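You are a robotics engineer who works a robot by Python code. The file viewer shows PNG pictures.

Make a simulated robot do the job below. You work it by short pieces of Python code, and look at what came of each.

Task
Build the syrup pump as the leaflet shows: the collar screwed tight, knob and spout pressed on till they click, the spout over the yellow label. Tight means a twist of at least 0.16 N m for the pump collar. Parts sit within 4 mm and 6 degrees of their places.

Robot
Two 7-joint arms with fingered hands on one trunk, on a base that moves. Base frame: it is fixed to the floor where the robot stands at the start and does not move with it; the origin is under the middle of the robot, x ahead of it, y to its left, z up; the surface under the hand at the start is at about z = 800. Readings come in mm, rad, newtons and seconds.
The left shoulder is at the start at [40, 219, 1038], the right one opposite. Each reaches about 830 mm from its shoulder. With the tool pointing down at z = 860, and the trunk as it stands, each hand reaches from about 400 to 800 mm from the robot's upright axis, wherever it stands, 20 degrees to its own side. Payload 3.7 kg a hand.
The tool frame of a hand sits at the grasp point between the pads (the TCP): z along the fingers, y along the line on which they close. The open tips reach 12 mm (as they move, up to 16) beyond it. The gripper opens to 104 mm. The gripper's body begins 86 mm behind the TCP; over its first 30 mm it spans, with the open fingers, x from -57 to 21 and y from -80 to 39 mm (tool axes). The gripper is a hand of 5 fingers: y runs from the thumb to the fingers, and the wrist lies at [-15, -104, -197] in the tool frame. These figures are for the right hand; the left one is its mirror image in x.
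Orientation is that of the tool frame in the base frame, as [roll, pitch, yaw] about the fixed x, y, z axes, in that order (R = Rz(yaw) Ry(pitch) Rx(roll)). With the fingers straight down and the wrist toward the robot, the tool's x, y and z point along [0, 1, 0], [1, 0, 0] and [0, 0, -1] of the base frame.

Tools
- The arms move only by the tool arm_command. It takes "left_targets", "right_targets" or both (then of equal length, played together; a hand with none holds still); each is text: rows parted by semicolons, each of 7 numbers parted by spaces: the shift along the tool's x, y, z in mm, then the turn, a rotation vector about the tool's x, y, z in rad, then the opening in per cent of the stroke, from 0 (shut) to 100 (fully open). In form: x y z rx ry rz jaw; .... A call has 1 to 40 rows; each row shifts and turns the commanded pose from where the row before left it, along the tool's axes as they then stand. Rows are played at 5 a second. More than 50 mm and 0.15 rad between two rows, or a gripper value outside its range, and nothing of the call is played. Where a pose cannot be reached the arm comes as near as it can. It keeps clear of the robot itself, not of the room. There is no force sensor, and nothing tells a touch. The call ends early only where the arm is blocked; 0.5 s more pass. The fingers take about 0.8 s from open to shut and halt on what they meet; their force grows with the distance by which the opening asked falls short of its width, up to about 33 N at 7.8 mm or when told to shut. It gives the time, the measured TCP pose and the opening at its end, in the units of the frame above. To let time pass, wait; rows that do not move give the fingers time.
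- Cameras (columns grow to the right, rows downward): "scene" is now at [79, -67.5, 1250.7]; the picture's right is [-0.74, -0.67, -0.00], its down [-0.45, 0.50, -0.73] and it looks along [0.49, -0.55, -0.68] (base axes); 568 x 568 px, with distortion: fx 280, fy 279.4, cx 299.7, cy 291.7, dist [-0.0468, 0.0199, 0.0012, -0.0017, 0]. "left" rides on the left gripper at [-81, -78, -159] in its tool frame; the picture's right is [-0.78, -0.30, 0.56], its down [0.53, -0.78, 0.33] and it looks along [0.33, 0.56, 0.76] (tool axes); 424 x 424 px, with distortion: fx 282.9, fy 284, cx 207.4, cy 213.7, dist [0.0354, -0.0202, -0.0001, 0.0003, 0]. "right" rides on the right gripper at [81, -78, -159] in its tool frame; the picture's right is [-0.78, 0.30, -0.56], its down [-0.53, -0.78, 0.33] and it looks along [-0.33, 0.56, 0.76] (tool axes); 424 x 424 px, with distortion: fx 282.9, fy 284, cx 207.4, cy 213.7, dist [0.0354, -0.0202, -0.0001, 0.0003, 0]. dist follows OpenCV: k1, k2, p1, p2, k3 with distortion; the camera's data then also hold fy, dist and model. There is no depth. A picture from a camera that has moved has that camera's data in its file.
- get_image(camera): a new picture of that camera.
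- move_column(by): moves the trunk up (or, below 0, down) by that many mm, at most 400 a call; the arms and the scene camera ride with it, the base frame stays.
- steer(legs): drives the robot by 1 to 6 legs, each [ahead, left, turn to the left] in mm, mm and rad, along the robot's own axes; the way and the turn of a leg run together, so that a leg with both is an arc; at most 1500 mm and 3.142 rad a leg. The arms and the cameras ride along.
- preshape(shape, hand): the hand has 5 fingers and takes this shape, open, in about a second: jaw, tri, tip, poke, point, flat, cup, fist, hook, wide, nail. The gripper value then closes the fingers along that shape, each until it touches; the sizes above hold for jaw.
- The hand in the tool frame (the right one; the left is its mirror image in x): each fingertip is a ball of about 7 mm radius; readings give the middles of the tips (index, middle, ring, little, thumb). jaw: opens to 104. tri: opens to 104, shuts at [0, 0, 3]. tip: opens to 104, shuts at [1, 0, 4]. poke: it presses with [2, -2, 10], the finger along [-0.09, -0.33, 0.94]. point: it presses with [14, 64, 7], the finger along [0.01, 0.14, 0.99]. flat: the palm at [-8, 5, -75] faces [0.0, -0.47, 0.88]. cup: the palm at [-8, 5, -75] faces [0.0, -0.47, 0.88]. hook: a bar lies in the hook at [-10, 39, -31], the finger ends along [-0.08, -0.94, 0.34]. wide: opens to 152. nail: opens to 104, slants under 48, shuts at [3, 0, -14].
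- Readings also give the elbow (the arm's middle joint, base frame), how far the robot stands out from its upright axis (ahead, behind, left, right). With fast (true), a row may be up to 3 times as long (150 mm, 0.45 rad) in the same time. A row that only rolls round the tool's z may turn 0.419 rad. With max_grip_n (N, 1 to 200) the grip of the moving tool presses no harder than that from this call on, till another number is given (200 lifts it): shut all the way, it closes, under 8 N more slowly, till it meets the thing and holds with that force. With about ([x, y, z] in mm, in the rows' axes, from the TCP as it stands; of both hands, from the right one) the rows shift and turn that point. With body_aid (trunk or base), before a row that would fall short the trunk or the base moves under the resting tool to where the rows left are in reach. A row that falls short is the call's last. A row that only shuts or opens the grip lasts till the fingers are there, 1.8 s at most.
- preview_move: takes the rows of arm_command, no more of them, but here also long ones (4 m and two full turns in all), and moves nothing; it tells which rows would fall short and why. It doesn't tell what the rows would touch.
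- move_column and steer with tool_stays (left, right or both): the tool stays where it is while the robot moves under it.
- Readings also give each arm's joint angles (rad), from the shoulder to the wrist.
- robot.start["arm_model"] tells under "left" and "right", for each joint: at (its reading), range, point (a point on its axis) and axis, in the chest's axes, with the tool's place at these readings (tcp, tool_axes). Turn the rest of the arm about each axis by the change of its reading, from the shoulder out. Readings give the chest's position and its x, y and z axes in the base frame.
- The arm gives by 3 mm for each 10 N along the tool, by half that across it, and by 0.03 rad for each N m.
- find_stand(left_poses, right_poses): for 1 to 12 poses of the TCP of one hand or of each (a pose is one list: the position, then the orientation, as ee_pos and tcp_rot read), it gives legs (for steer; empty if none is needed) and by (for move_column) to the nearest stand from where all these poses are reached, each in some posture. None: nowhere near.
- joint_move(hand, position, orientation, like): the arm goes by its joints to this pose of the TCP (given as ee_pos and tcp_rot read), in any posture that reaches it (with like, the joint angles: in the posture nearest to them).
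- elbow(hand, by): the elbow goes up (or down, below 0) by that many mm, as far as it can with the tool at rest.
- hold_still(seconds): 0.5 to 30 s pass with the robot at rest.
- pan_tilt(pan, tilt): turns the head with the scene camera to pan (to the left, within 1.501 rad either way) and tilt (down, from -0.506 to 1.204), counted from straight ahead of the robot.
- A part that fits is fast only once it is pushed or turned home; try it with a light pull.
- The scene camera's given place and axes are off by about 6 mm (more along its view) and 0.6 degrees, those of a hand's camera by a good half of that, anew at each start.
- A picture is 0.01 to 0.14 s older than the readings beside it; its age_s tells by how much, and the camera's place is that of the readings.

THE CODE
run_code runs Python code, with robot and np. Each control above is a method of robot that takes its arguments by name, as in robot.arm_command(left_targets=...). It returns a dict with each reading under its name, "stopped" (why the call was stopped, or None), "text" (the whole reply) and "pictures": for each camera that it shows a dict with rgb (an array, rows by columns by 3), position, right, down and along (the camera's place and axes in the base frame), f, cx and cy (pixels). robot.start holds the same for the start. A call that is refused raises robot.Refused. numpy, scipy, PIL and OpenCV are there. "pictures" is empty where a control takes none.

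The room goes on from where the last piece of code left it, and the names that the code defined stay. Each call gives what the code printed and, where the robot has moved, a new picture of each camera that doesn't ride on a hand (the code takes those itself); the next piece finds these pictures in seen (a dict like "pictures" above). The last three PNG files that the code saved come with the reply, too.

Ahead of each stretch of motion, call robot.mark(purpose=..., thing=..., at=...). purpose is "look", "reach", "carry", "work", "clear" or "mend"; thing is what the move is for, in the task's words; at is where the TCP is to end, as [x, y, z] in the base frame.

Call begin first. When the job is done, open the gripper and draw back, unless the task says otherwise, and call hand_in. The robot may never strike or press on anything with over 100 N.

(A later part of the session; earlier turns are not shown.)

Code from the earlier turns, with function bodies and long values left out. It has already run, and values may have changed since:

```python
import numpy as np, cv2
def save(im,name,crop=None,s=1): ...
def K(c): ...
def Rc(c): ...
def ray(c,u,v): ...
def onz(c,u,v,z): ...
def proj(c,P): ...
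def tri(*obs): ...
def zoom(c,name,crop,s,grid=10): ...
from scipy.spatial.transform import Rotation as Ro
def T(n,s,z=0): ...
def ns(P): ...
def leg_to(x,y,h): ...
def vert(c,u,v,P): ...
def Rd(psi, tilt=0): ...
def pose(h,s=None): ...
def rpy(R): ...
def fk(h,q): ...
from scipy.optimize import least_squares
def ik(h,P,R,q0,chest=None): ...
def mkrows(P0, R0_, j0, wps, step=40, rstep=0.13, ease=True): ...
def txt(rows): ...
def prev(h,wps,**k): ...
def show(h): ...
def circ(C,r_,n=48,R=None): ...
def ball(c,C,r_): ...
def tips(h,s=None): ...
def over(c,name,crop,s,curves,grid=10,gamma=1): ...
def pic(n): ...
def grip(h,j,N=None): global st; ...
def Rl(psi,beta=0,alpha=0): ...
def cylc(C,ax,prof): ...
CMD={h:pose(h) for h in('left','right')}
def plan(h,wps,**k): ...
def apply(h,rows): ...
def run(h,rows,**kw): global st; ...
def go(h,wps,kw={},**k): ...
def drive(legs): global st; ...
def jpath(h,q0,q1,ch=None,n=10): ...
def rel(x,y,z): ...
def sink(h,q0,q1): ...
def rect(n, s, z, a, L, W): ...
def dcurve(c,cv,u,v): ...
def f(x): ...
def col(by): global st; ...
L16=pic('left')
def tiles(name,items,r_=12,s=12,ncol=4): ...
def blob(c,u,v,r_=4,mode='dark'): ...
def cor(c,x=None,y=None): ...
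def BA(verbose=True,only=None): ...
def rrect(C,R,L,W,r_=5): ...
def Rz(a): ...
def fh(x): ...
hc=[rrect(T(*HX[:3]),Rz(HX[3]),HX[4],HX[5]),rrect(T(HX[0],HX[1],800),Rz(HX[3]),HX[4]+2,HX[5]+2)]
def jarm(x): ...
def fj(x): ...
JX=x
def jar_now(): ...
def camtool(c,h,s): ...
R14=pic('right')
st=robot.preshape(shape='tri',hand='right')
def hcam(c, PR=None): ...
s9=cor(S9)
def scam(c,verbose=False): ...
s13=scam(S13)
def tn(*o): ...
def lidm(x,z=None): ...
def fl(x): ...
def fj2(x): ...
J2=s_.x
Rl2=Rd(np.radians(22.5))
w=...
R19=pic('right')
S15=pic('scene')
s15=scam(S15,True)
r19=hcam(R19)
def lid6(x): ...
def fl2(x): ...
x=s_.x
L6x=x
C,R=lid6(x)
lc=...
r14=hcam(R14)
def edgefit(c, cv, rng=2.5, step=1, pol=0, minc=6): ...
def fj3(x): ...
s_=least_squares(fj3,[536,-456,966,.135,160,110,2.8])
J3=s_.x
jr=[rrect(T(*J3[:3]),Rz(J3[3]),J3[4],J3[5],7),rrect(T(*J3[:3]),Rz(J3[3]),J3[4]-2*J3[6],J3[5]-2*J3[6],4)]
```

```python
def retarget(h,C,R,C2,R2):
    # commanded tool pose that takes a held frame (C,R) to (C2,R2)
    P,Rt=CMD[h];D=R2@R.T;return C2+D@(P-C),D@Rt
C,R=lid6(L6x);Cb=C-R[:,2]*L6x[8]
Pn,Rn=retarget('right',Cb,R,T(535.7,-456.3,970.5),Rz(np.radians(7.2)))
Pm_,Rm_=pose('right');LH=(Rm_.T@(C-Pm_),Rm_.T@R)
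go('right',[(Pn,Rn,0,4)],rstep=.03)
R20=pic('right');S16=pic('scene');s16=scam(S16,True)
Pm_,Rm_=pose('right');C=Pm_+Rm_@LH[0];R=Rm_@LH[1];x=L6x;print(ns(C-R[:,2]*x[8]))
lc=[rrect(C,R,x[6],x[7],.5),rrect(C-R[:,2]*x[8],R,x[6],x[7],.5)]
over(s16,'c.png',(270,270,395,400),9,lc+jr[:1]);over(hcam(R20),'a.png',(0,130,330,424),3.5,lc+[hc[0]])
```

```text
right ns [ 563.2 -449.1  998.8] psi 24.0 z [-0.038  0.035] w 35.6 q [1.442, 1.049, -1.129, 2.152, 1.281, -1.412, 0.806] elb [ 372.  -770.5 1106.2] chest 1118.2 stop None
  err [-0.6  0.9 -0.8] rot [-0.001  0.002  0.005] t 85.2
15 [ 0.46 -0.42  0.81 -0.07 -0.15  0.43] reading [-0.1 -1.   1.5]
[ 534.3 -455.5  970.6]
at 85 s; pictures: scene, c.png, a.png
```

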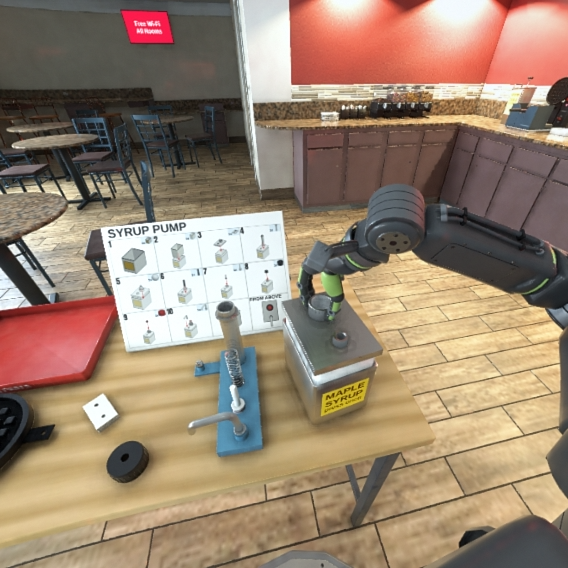

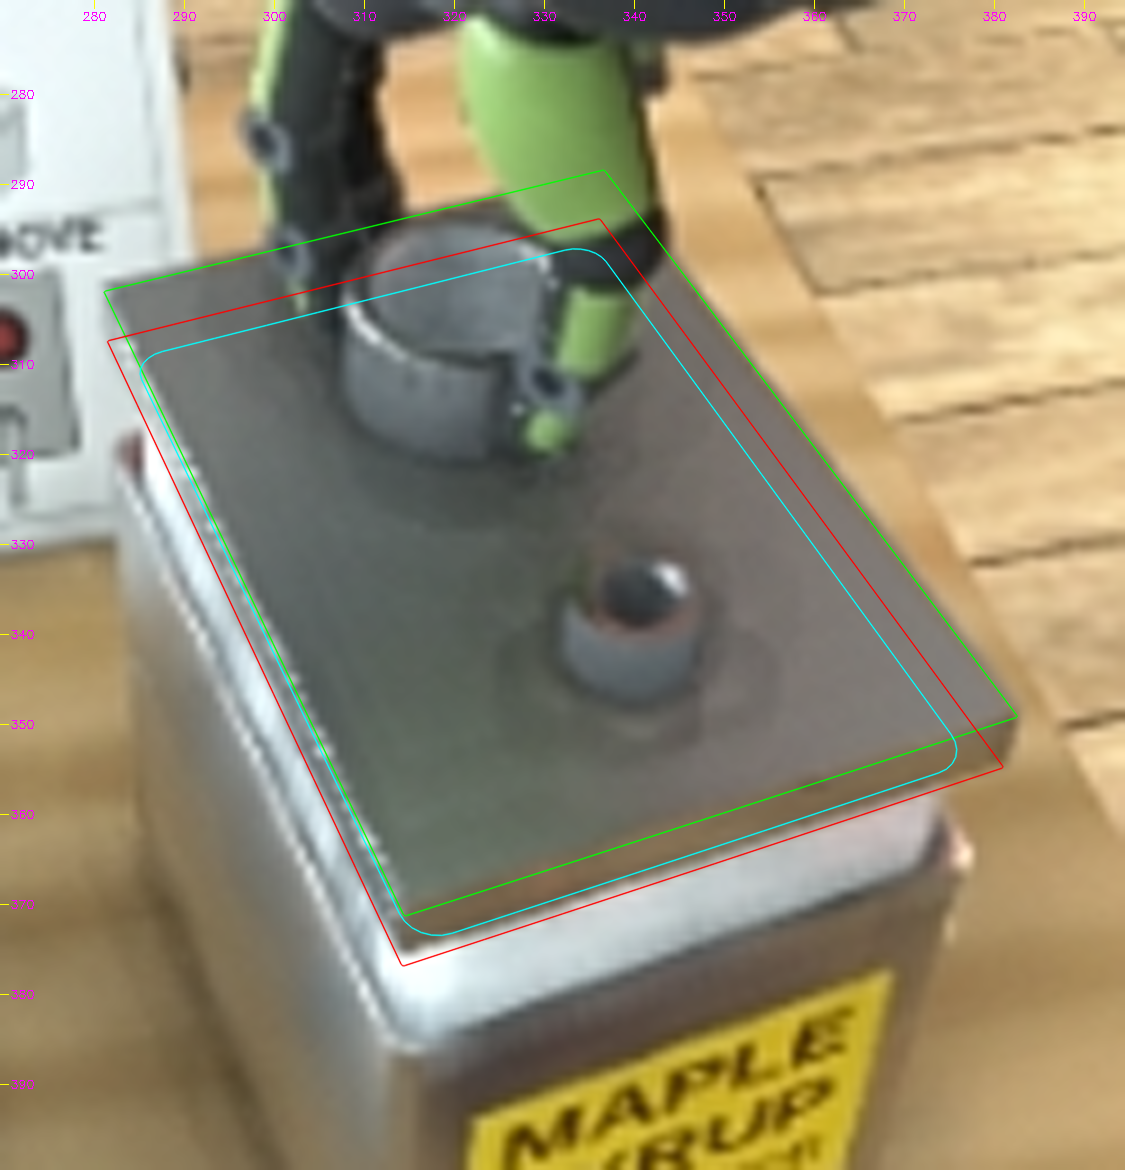

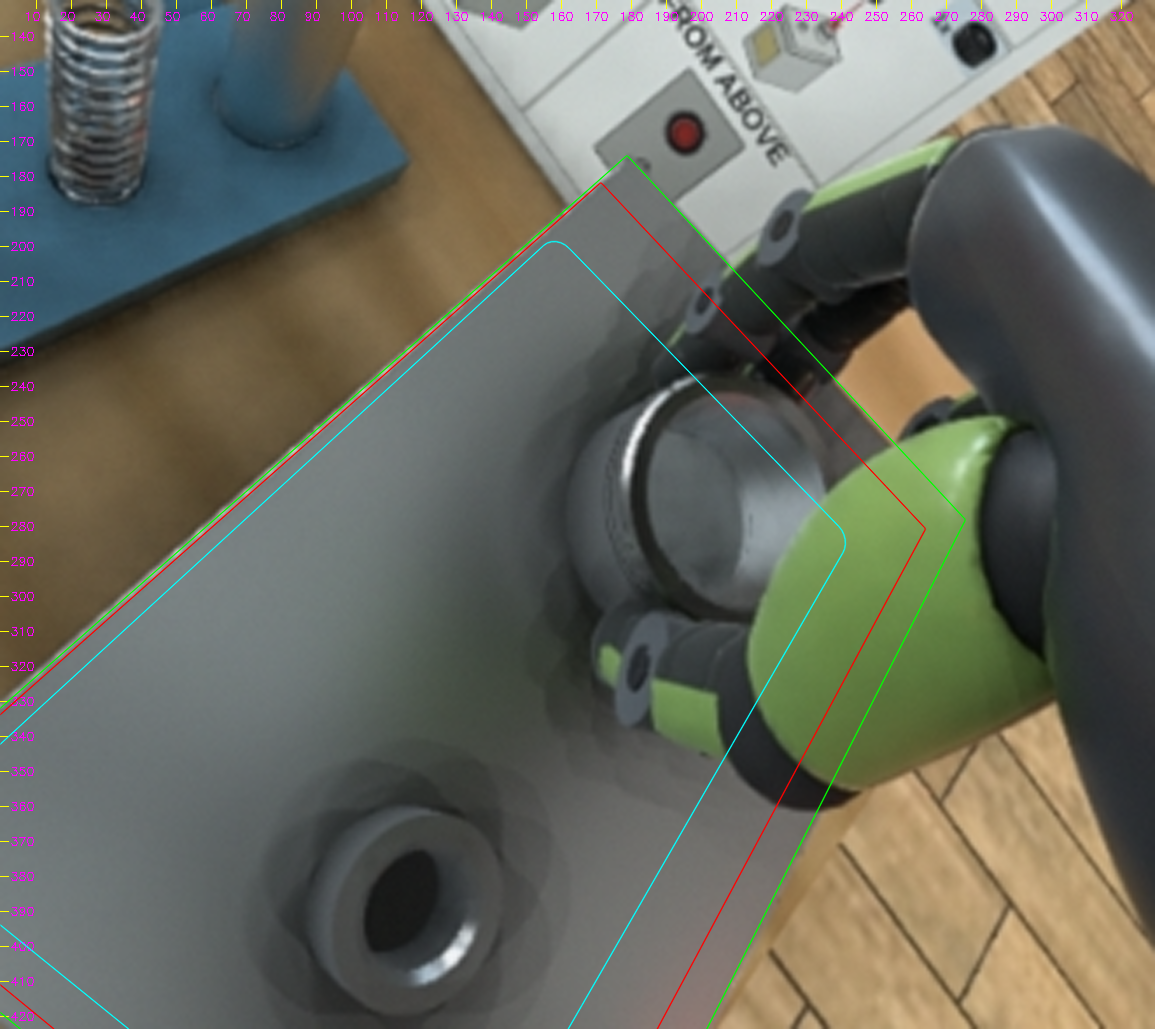

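```python
go('right',[(CMD['right'][0]-[0,0,15],None,0,3.5)]);print(st['right_fingertips'])
R21=pic('right');S17=pic('scene');s17=scam(S17,True)
x=L6x;R=Rz(np.radians(7.2));C=T(535.7,-456.3,970)
lc=[rrect(C,R,x[6],x[7],.5),rrect(C-R[:,2]*x[8],R,x[6],x[7],.5)]
over(s17,'c.png',(270,270,395,400),9,lc);over(hcam(R21),'a.png',(0,130,330,424),3.5,lc)
```

```text
right ns [ 563.3 -447.9  985.7] psi 24.0 z [-0.038  0.035] w 35.6 q [1.408, 1.058, -1.141, 2.168, 1.246, -1.384, 0.817] elb [ 368.8 -774.  1101.3] chest 1118.3 stop None
  err [-0.5  2.1  1.1] rot [-0.001  0.002  0.005] t 86.7
[[9.2, 24.1, 3.9], [-10.0, 26.5, 3.7], [-25.7, -5.0, -66.0], [-36.8, -5.4, -69.4], [-1.8, -27.7, 3.1]]
15 [ 0.4  -0.86  0.83 -0.31 -0.64  0.89] reading [-0.1 -0.9  1.6]
at 87 s; pictures: scene, c.png, a.png
```

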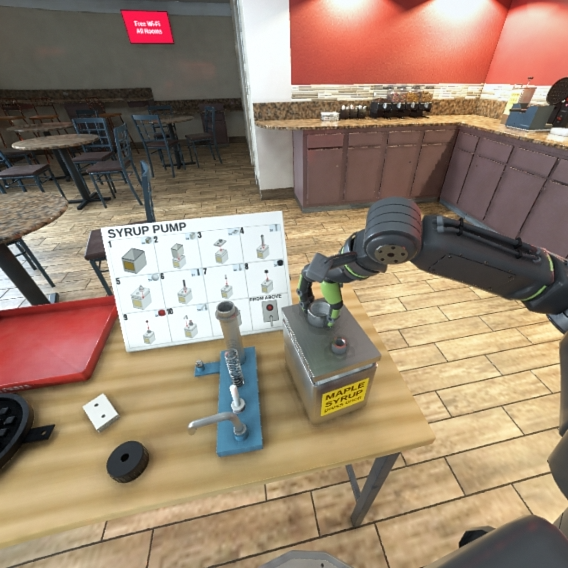

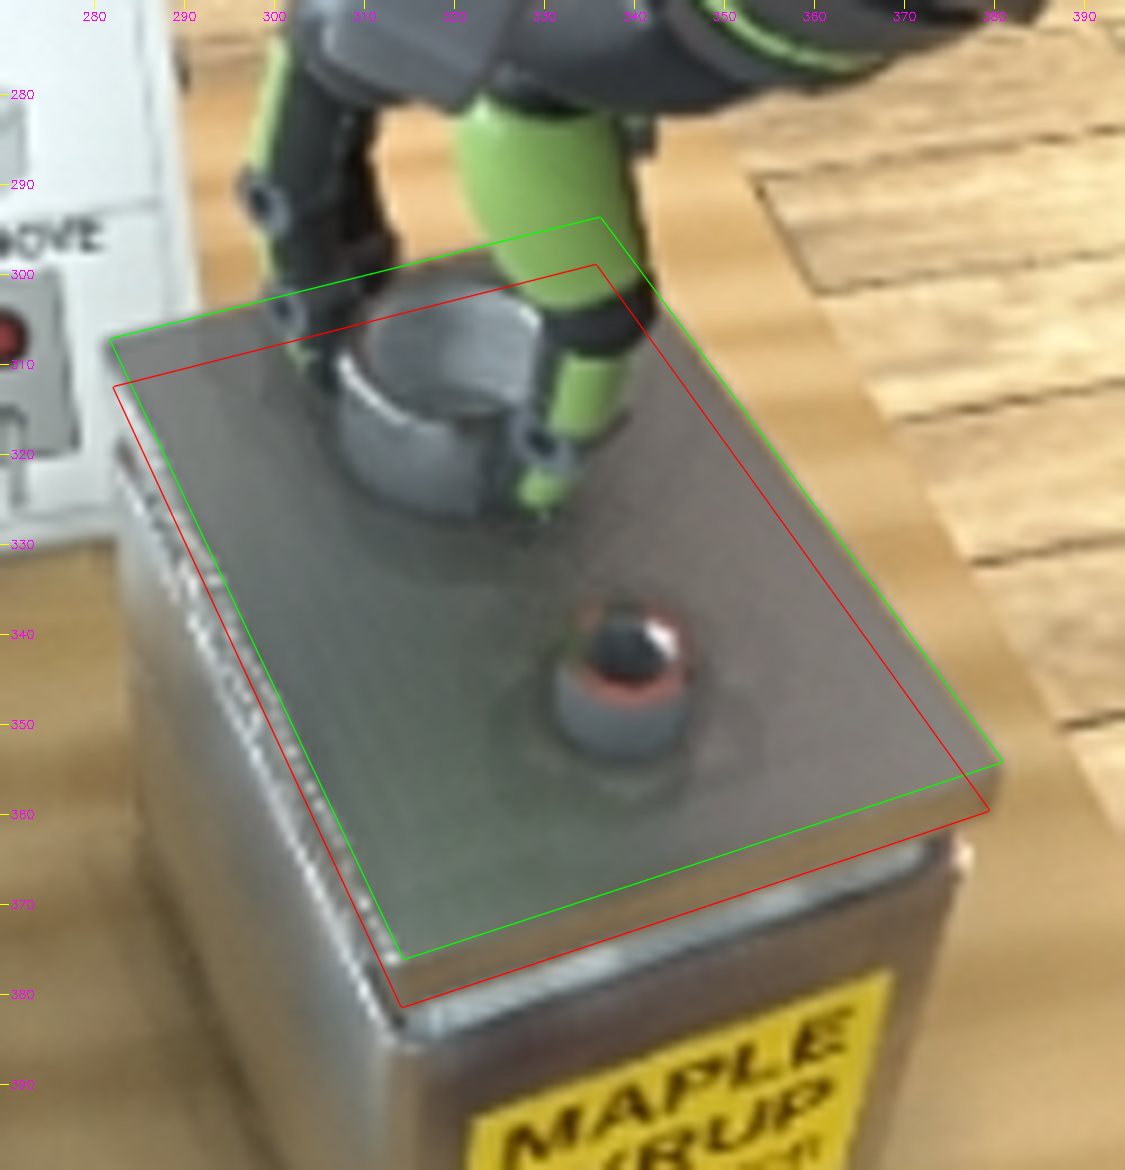

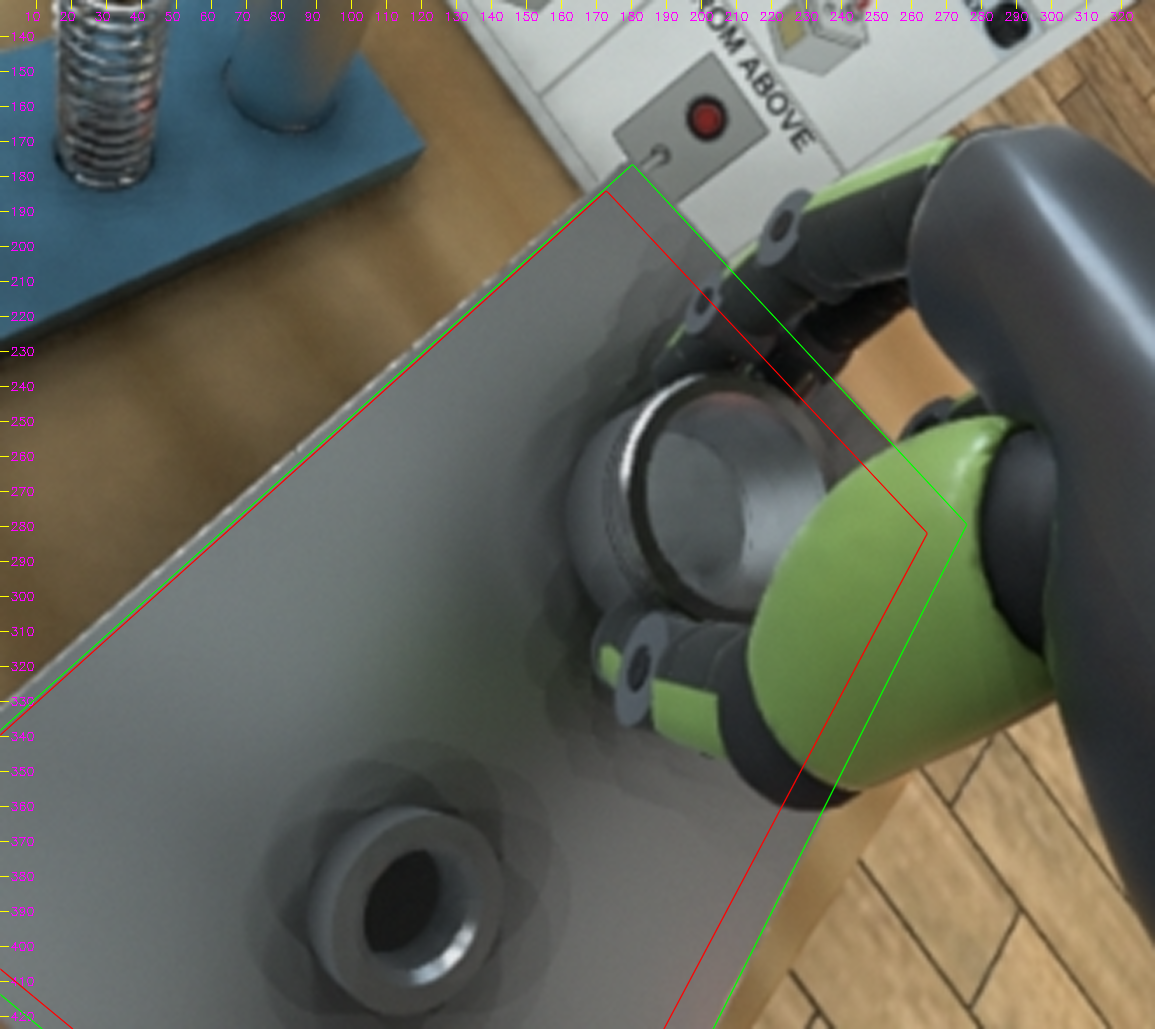

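```python
go('right',[(CMD['right'][0]-[0,0,2.5],None,0,3)])
robot.mark(purpose="clear",thing="lid",at=list(map(float,T(563,-449,1040))))
run('right',[[0,0,-1.5,0,0,0,0],[0,0,0,0,0,0,66]])
go('right',[(T(565,-448,1045),Rd(np.radians(28)),66,25)])
R22=pic('right');S18=pic('scene');s18=scam(S18,True);r22=hcam(R22)
zoom(R22,'a.png',(0,0,424,424),2.5,20);zoom(S18,'b.png',(205,290,265,395),11,10);zoom(S18,'c.png',(270,285,395,400),9,10)
```

```text
right ns [ 563.3 -447.9  985.4] psi 24.0 z [-0.036  0.036] w 35.7 q [1.405, 1.058, -1.141, 2.168, 1.243, -1.381, 0.817] elb [ 368.8 -774.  1101.3] chest 1118.3 stop None
  err [-0.5  2.1  3.3] rot [-0.003  0.002  0.005] t 87.1
right ns [ 564.9 -448.3  984.1] psi 24.2 z [-0.036  0.035] w 69.9 q [1.403, 1.058, -1.141, 2.164, 1.239, -1.377, 0.812] elb [ 370.3 -772.8 1099.7] chest 1118.3 stop None
  err [1.1 1.7 0.5] rot [-0.003  0.001  0.001] t 89.5
right ns [ 565.9 -445.9 1044.8] psi 27.7 z [0.    0.003] w 68.4 q [1.531, 1.004, -1.073, 2.112, 1.353, -1.497, 0.724] elb [ 384.5 -759.7 1123.6] chest 1118.3 stop None
  err [ 0.9  2.1 -0.2] rot [-0.002  0.002  0.004] t 90.9
15 [ 0.   -0.17  1.16  0.02 -0.23  0.36] reading [-0.3 -0.6  1.6]
at 91 s; pictures: scene, a.png, b.png, c.png
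```

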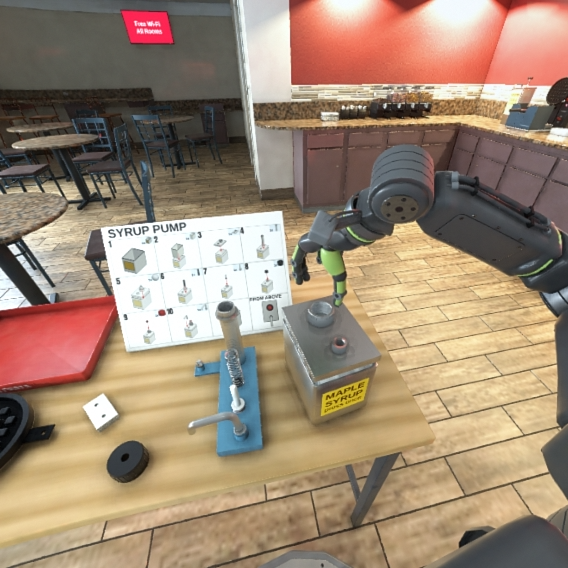

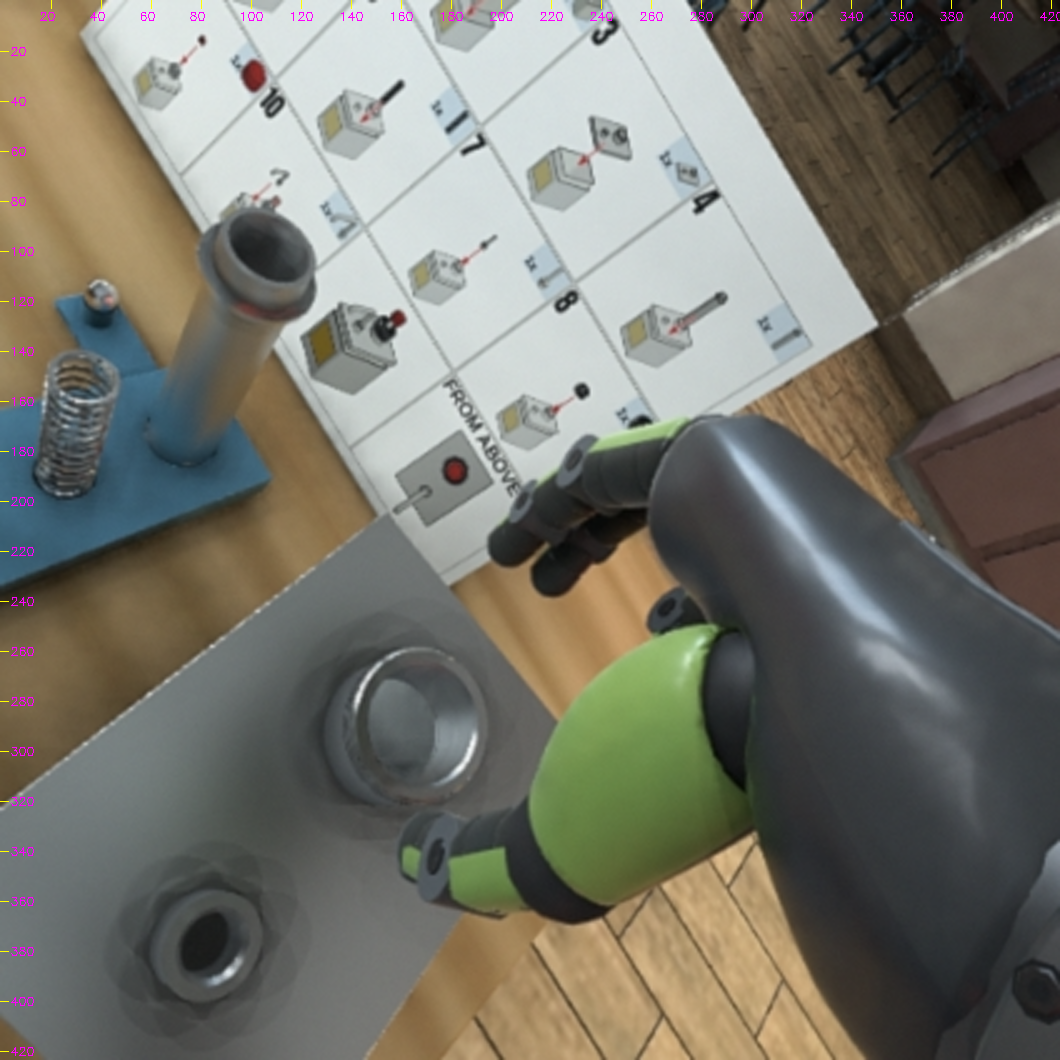

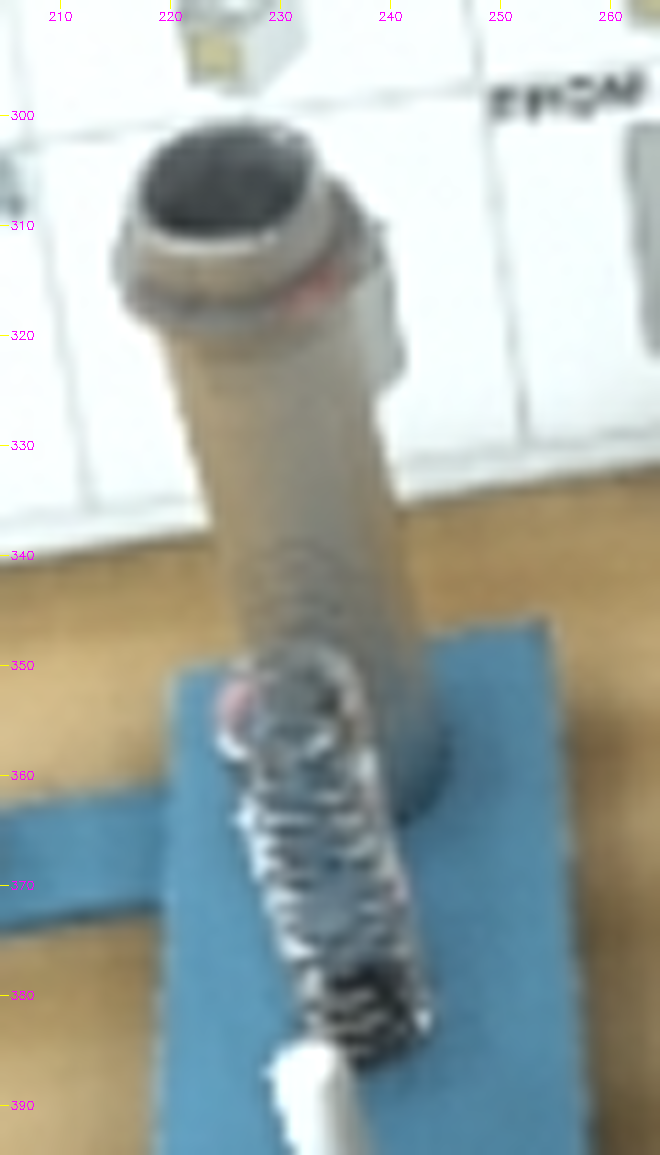

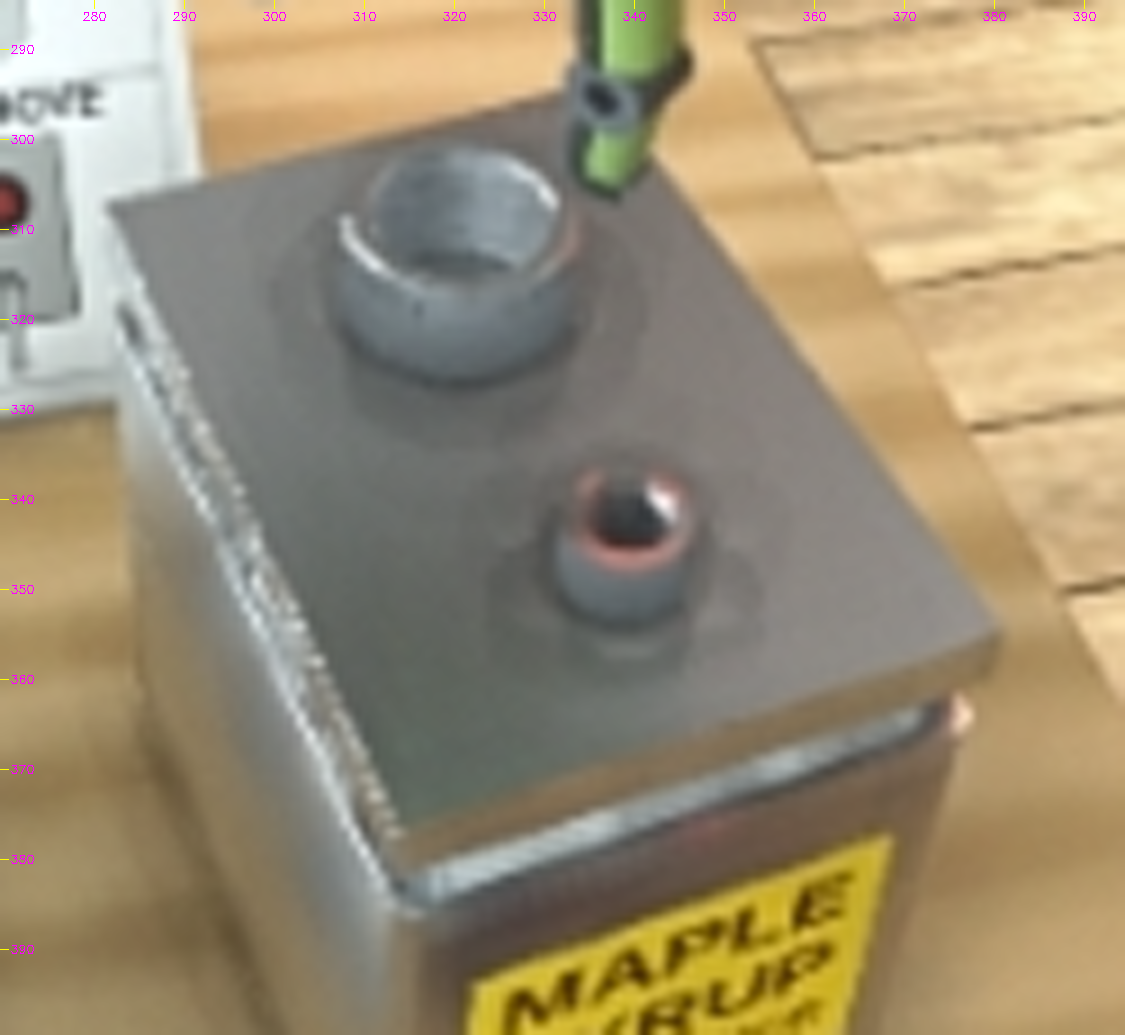

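```python
zoom(R22,'a.png',(5,75,135,205),9,10);zoom(R22,'b.png',(50,250,200,410),7,10)
```

```text
at 91 s; pictures: a.png, b.png
```

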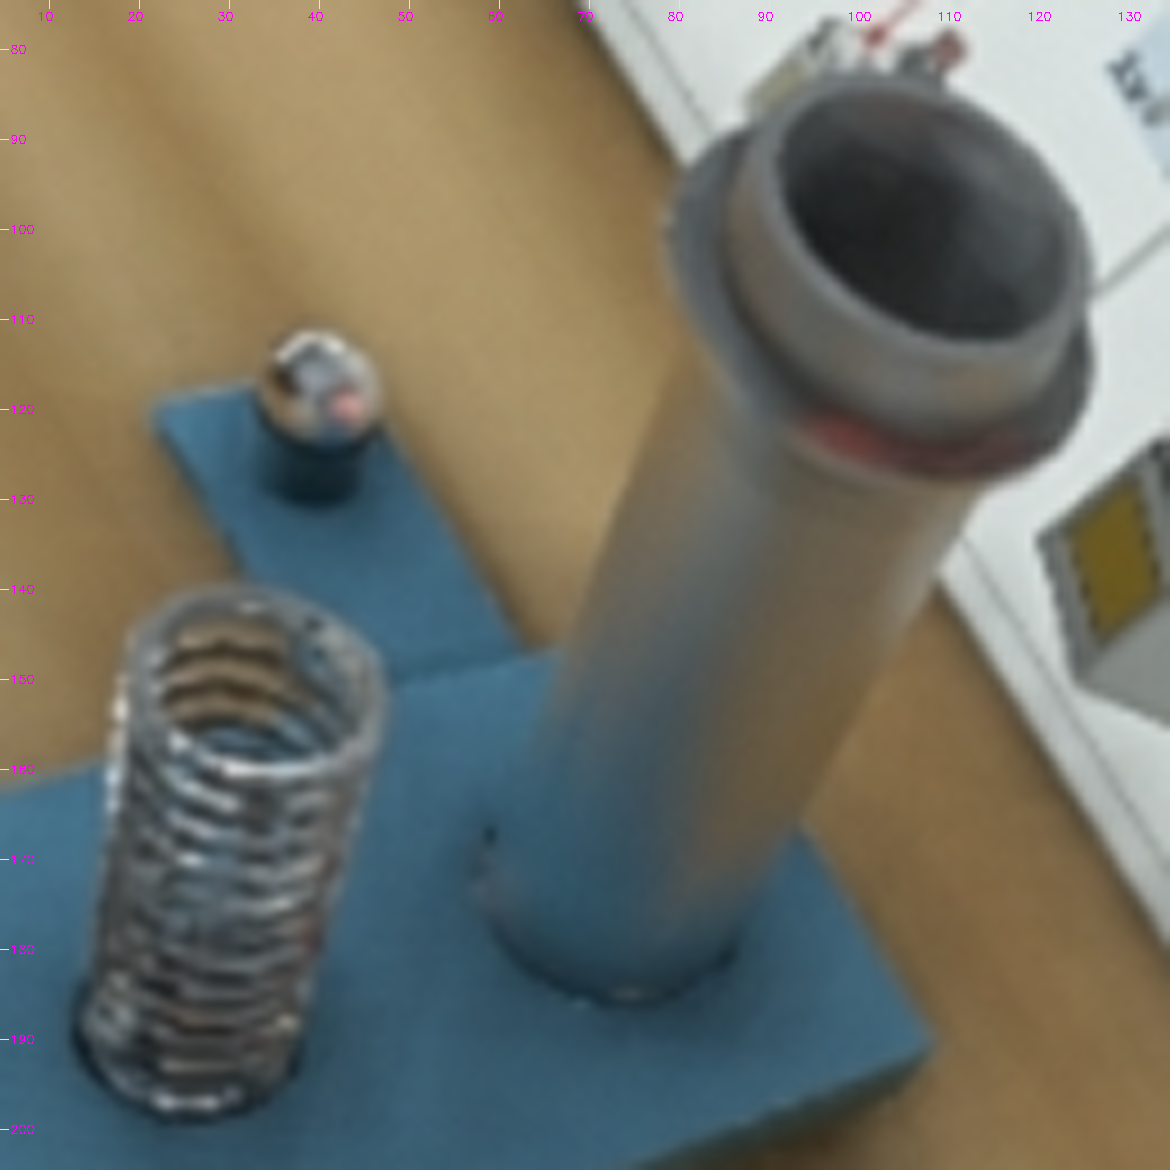

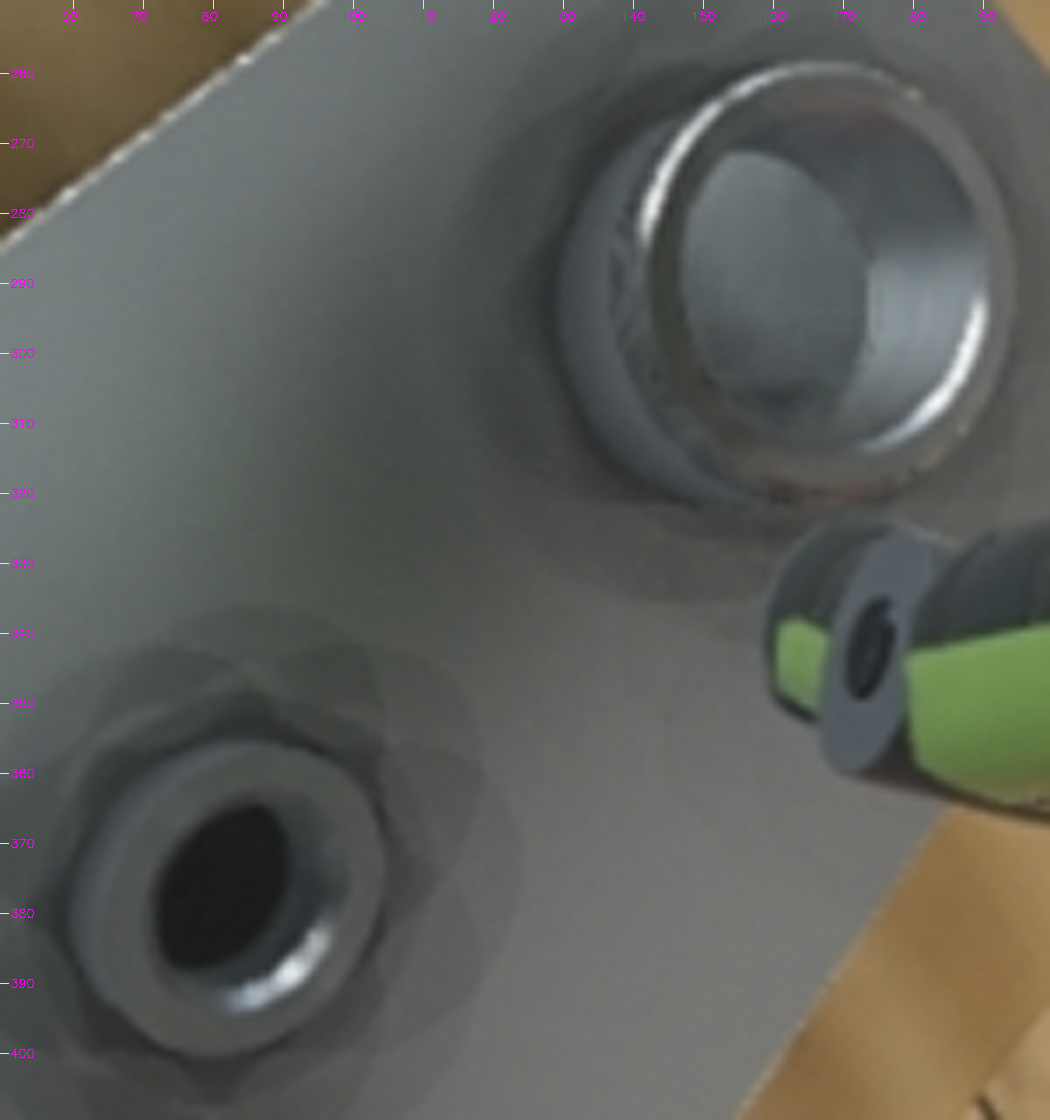

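```python
def fitax(x0,circles,obs,pri=[]):
    # vertical stack of circles: x=[n,s, z0,r0, z1,r1...]; obs: (cam, circle index, points)
    def f(x):
        cs=[circ(T(x[0],x[1],x[2+2*i]),x[3+2*i]) for i in range(circles)]
        return np.r_[[dcurve(c,cs[i],*p_) for c,i,ps in obs for p_ in ps],[g_(x) for g_ in pri]]
    s=least_squares(f,x0,loss='soft_l1',f_scale=.7);x=s.x;print(x.round(1),'res',np.abs(s.fun).max().round(1),s.fun.std().round(2))
    return x,[circ(T(x[0],x[1],x[2+2*i]),x[3+2*i]) for i in range(circles)]
print('boss');BX,bc=fitax([565,-452,994,23,994,18.3,970,23],3,[(r22,0,[(166,258.2),(194.7,290),(168,321.3),(141,285),(150,266)]),(r22,1,[(146.7,288),(166,264),(190.3,292),(172,314.3)]),(r22,2,[(129.5,292),(141,317)]),(s18,0,[(307,310),(334,310),(320,319)]),(s18,1,[(310.6,308),(321,300.9),(331.6,308),(321,315.8)]),(s18,2,[(320,327),(310,322.5)])],[lambda x:(x[2]-x[4])*3,lambda x:(x[3]-x[7])*3])
print('socket');SX,sc=fitax([488,-462,986,12.3,986,8,970,12.3],3,[(r22,0,[(104.5,374),(80,400.3),(88,356.5),(64.7,381)]),(r22,1,[(99,374),(83,394),(71.8,380),(88,363.3)]),(r22,2,[(59.7,378)]),(s18,0,[(339,347.8),(346.3,342),(332.3,342)]),(s18,1,[(334.6,341.5),(344.3,341.5),(339.5,337.8),(339.5,345.3)]),(s18,2,[(339,354.3)])],[lambda x:(x[2]-x[4])*3,lambda x:(x[3]-x[7])*3,lambda x:(x[6]-970)])
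print('cyl');CX,cc_=fitax([624,-280,984,17,984,14.5,970,22,970,17,822,17],5,[(r22,0,[(103,82.5),(120,91),(125.3,105),(88.3,93),(113,115.3)]),(r22,1,[(91,94),(112,112.3),(122.5,103),(100,85)]),(r22,2,[(78.3,100),(110,127.7),(126,116),(84,91.5)]),(r22,3,[(85.3,101),(110,122)]),(r22,4,[(74,185.5),(60,177),(86,180)]),(s18,0,[(225,300.3),(216.3,307),(234,305.5),(225,312.3)]),(s18,1,[(217.5,307),(225,311.1),(232.5,305.5)]),(s18,2,[(214.6,313),(226,319),(237.7,311)]),(s18,3,[(226,316.7)]),(s18,4,[(245.3,357),(241,363.5)])],[lambda x:(x[2]-x[4])*3,lambda x:(x[6]-x[8])*3,lambda x:(x[3]-x[9])*3,lambda x:(x[3]-x[11])*1])
print('spring');PX,pc=fitax([566,-277,915,13,822,13],2,[(r22,0,[(31,139.3),(47.5,151),(18.3,149),(35,161)]),(r22,1,[(26,198),(13.7,188)]),(s18,0,[(224,355),(231,348),(237.8,353)]),(s18,1,[(237,386.3),(243.3,381)])],[lambda x:(x[3]-x[5])*3,lambda x:(x[4]-821)/2])
print('ball',tn((r22,40.2,117.6),(s9,198.3,362.3),(cor(L16),408.1,205.4)))
over(r22,'a.png',(5,75,135,205),8,cc_+pc);over(r22,'b.png',(50,250,200,410),6,bc+sc);over(s18,'c.png',(205,290,360,395),8,cc_+pc+bc+sc)
```

```text
boss
[ 568.1 -453.   991.1   24.7  991.1   19.9  967.9   24.7] res 1.2 0.4
socket
[ 488.3 -462.1  986.1   12.1  986.2    8.3  969.7   12.2] res 0.6 0.33
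cyl
[ 626.9 -279.1  983.7   17.1  983.7   14.6  970.3   22.3  970.3   17.   822.5   17.3] res 1.2 0.45
spring
[ 567.  -275.5  916.3   12.1  820.9   12.1] res 1.7 0.52
ball (array([ 630.9, -193.1,  826.7]), [0.7, 0.3, 0.4])
at 91 s; pictures: a.png, b.png, c.png
```

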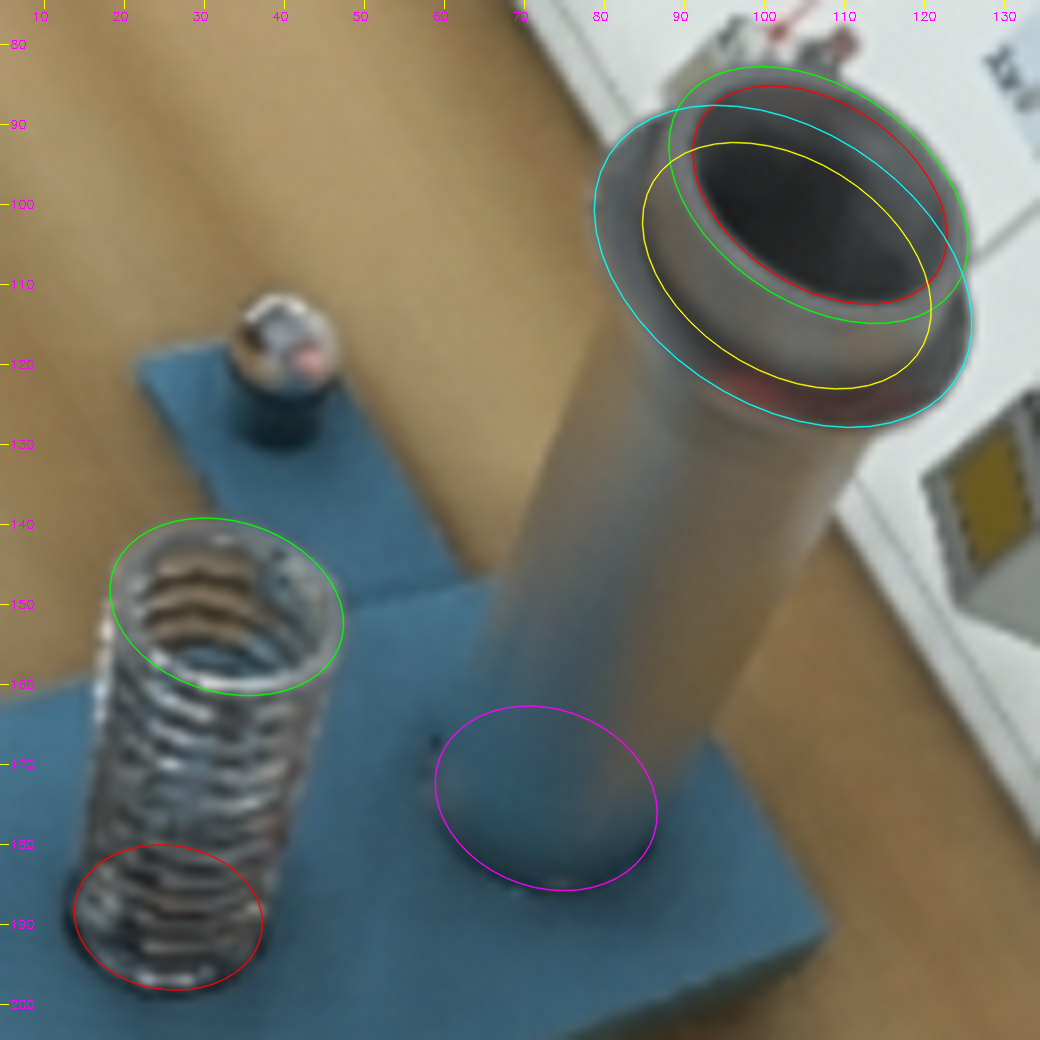

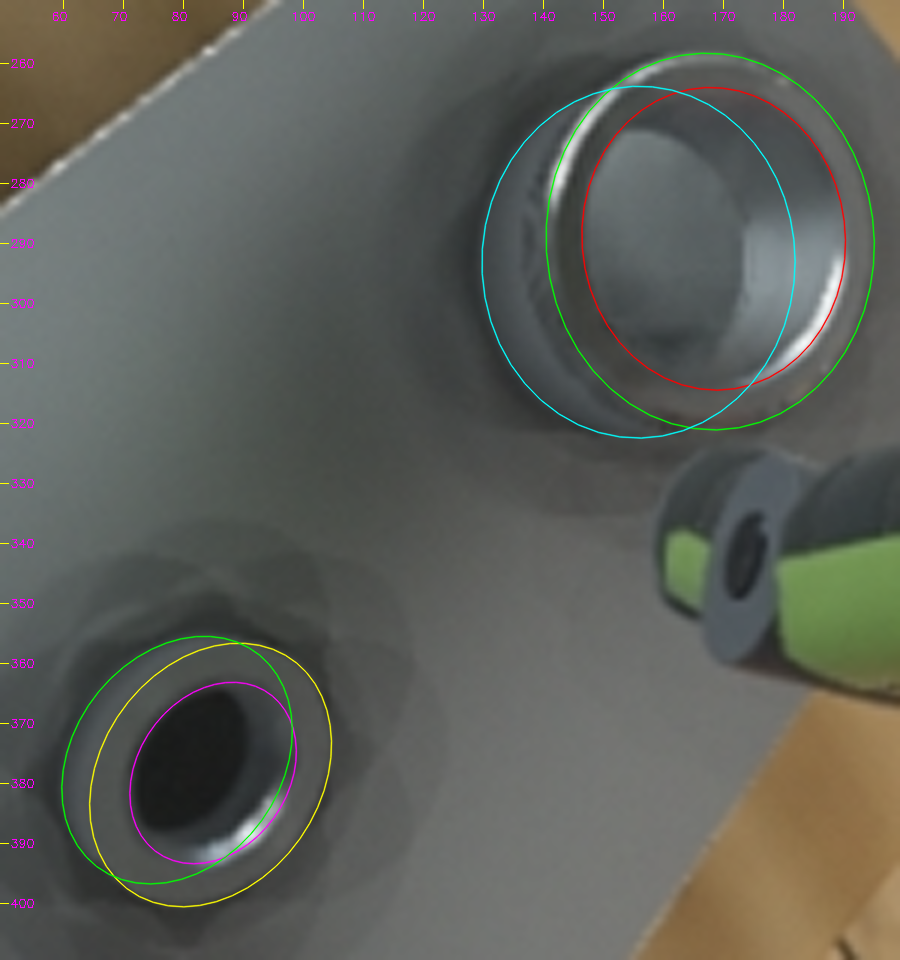

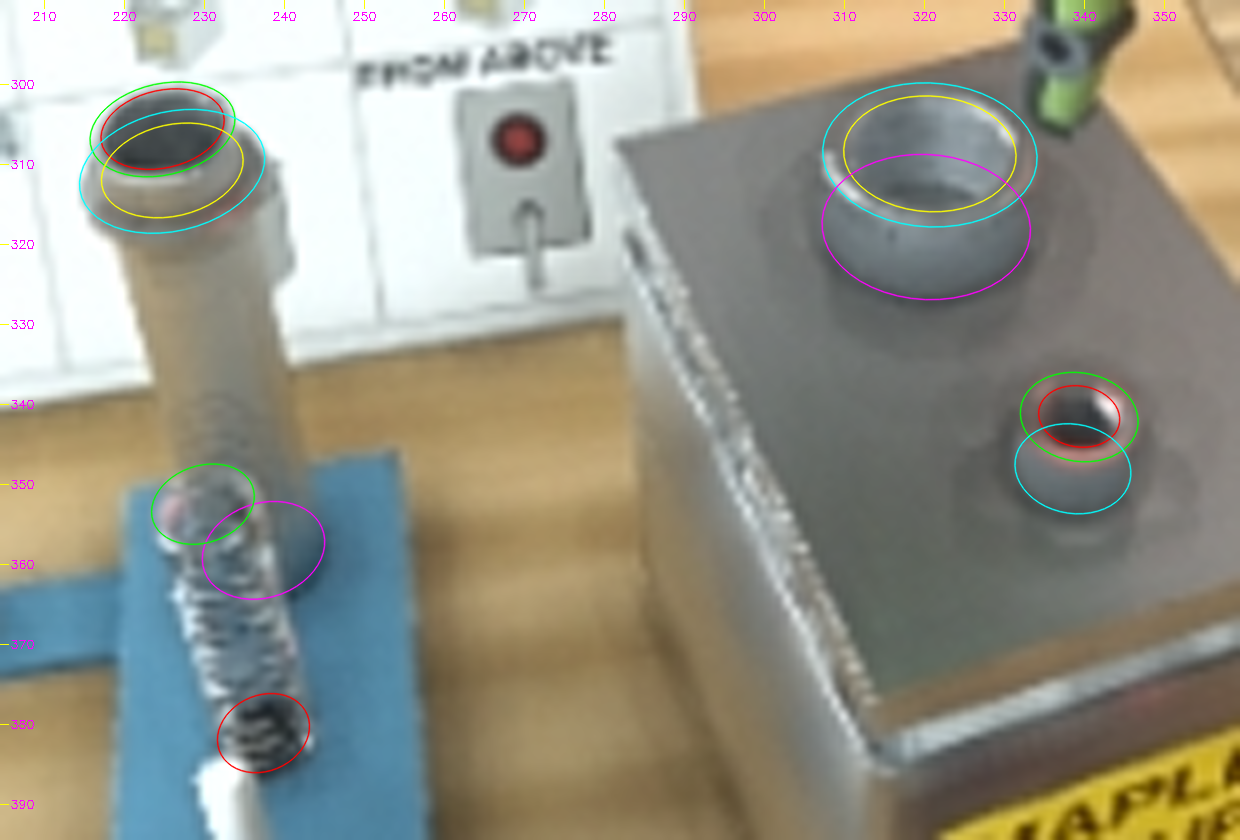

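```python
robot.mark(purpose="reach",thing="cylinder",at=list(map(float,T(626,-279.4,981))))
Rc_=Rd(np.radians(65))
go('right',[(T(615,-305,1035),Rd(np.radians(60)),58,35),(T(626,-279.4,1008),Rc_,56,18)])
R23=pic('right');r23=hcam(R23);S19=pic('scene');s19=scam(S19)
over(r23,'a.png',(130,200,270,350),7,cc_[:4]+[ball(r23,t,6.5) for t in tips('right')])
over(s19,'b.png',(200,270,260,330),12,cc_[:4]+[ball(s19,t,6.5) for t in tips('right')])
```

```text
right ns [ 626.1 -279.9 1008.9] psi 64.8 z [-0.005 -0.002] w 58.6 q [1.468, 0.49, -1.141, 1.56, 1.449, -1.304, 0.035] elb [ 469.7 -626.  1097.1] chest 1122.6 stop None
  err [ 0.1 -0.5  0.9] rot [0.004 0.004 0.003] t 94.0
at 94 s; pictures: scene, a.png, b.png
```

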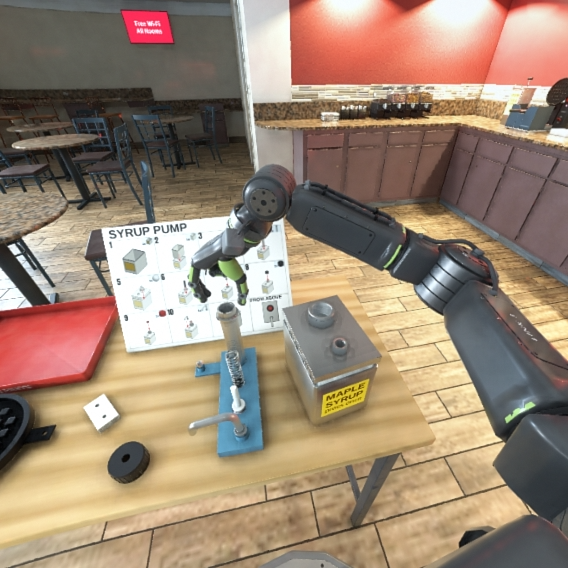

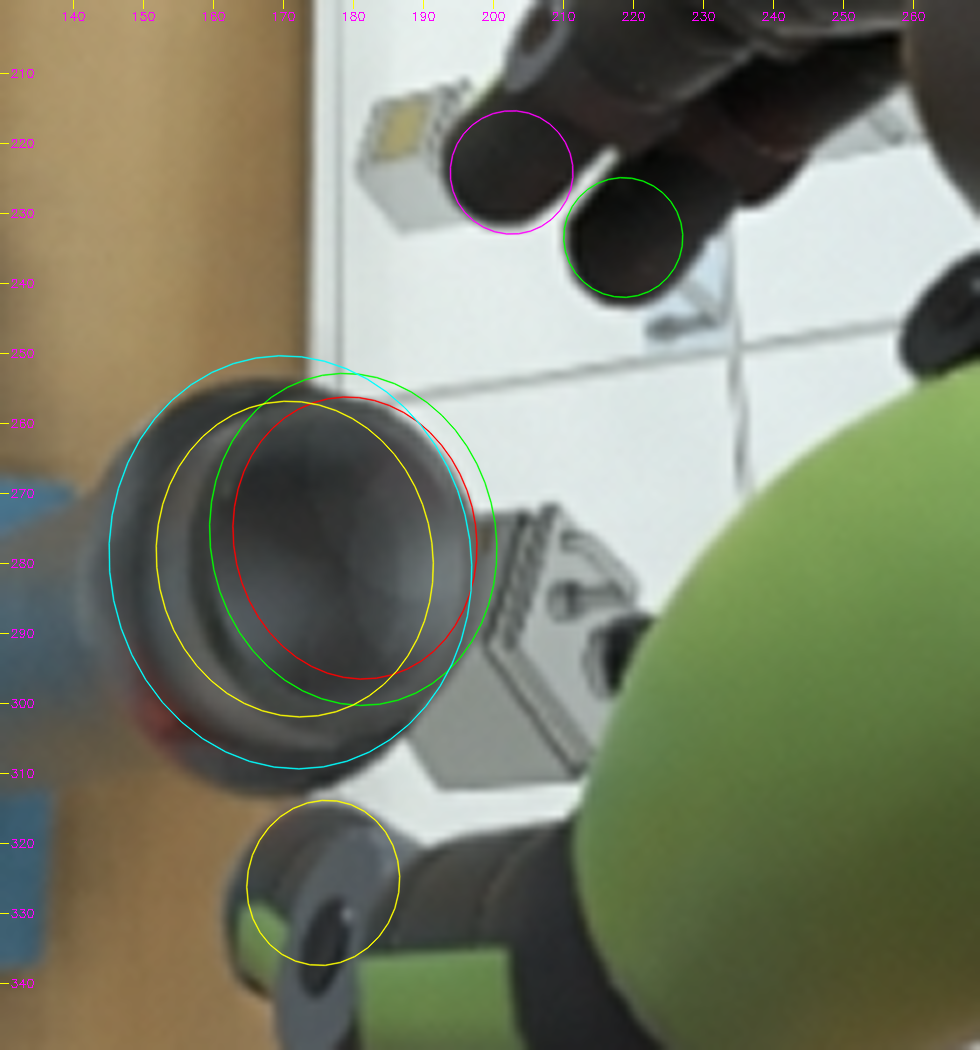

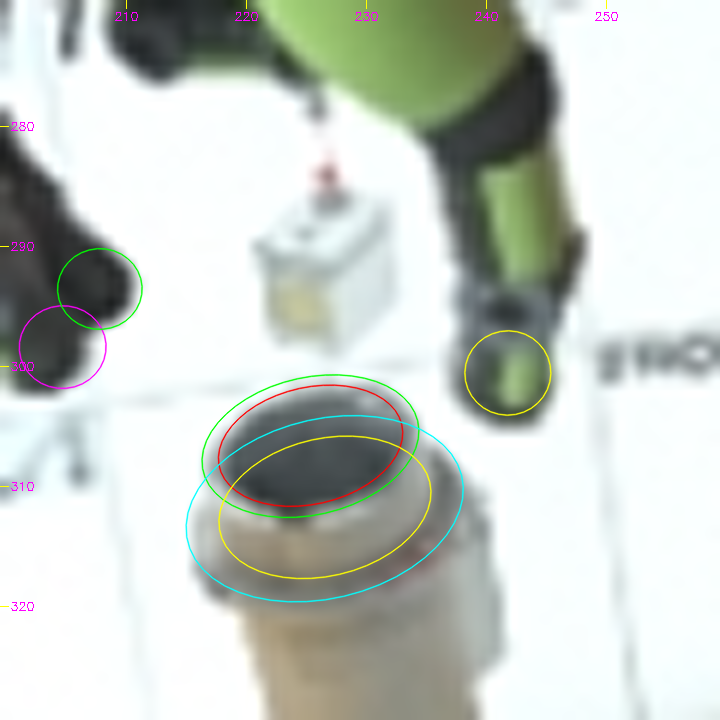

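```python
over(r23,'a.png',(130,240,210,325),12,[],5,gamma=.6);over(s19,'b.png',(210,295,245,328),22,[],5,gamma=1.6)
```

```text
at 94 s; pictures: a.png, b.png
```

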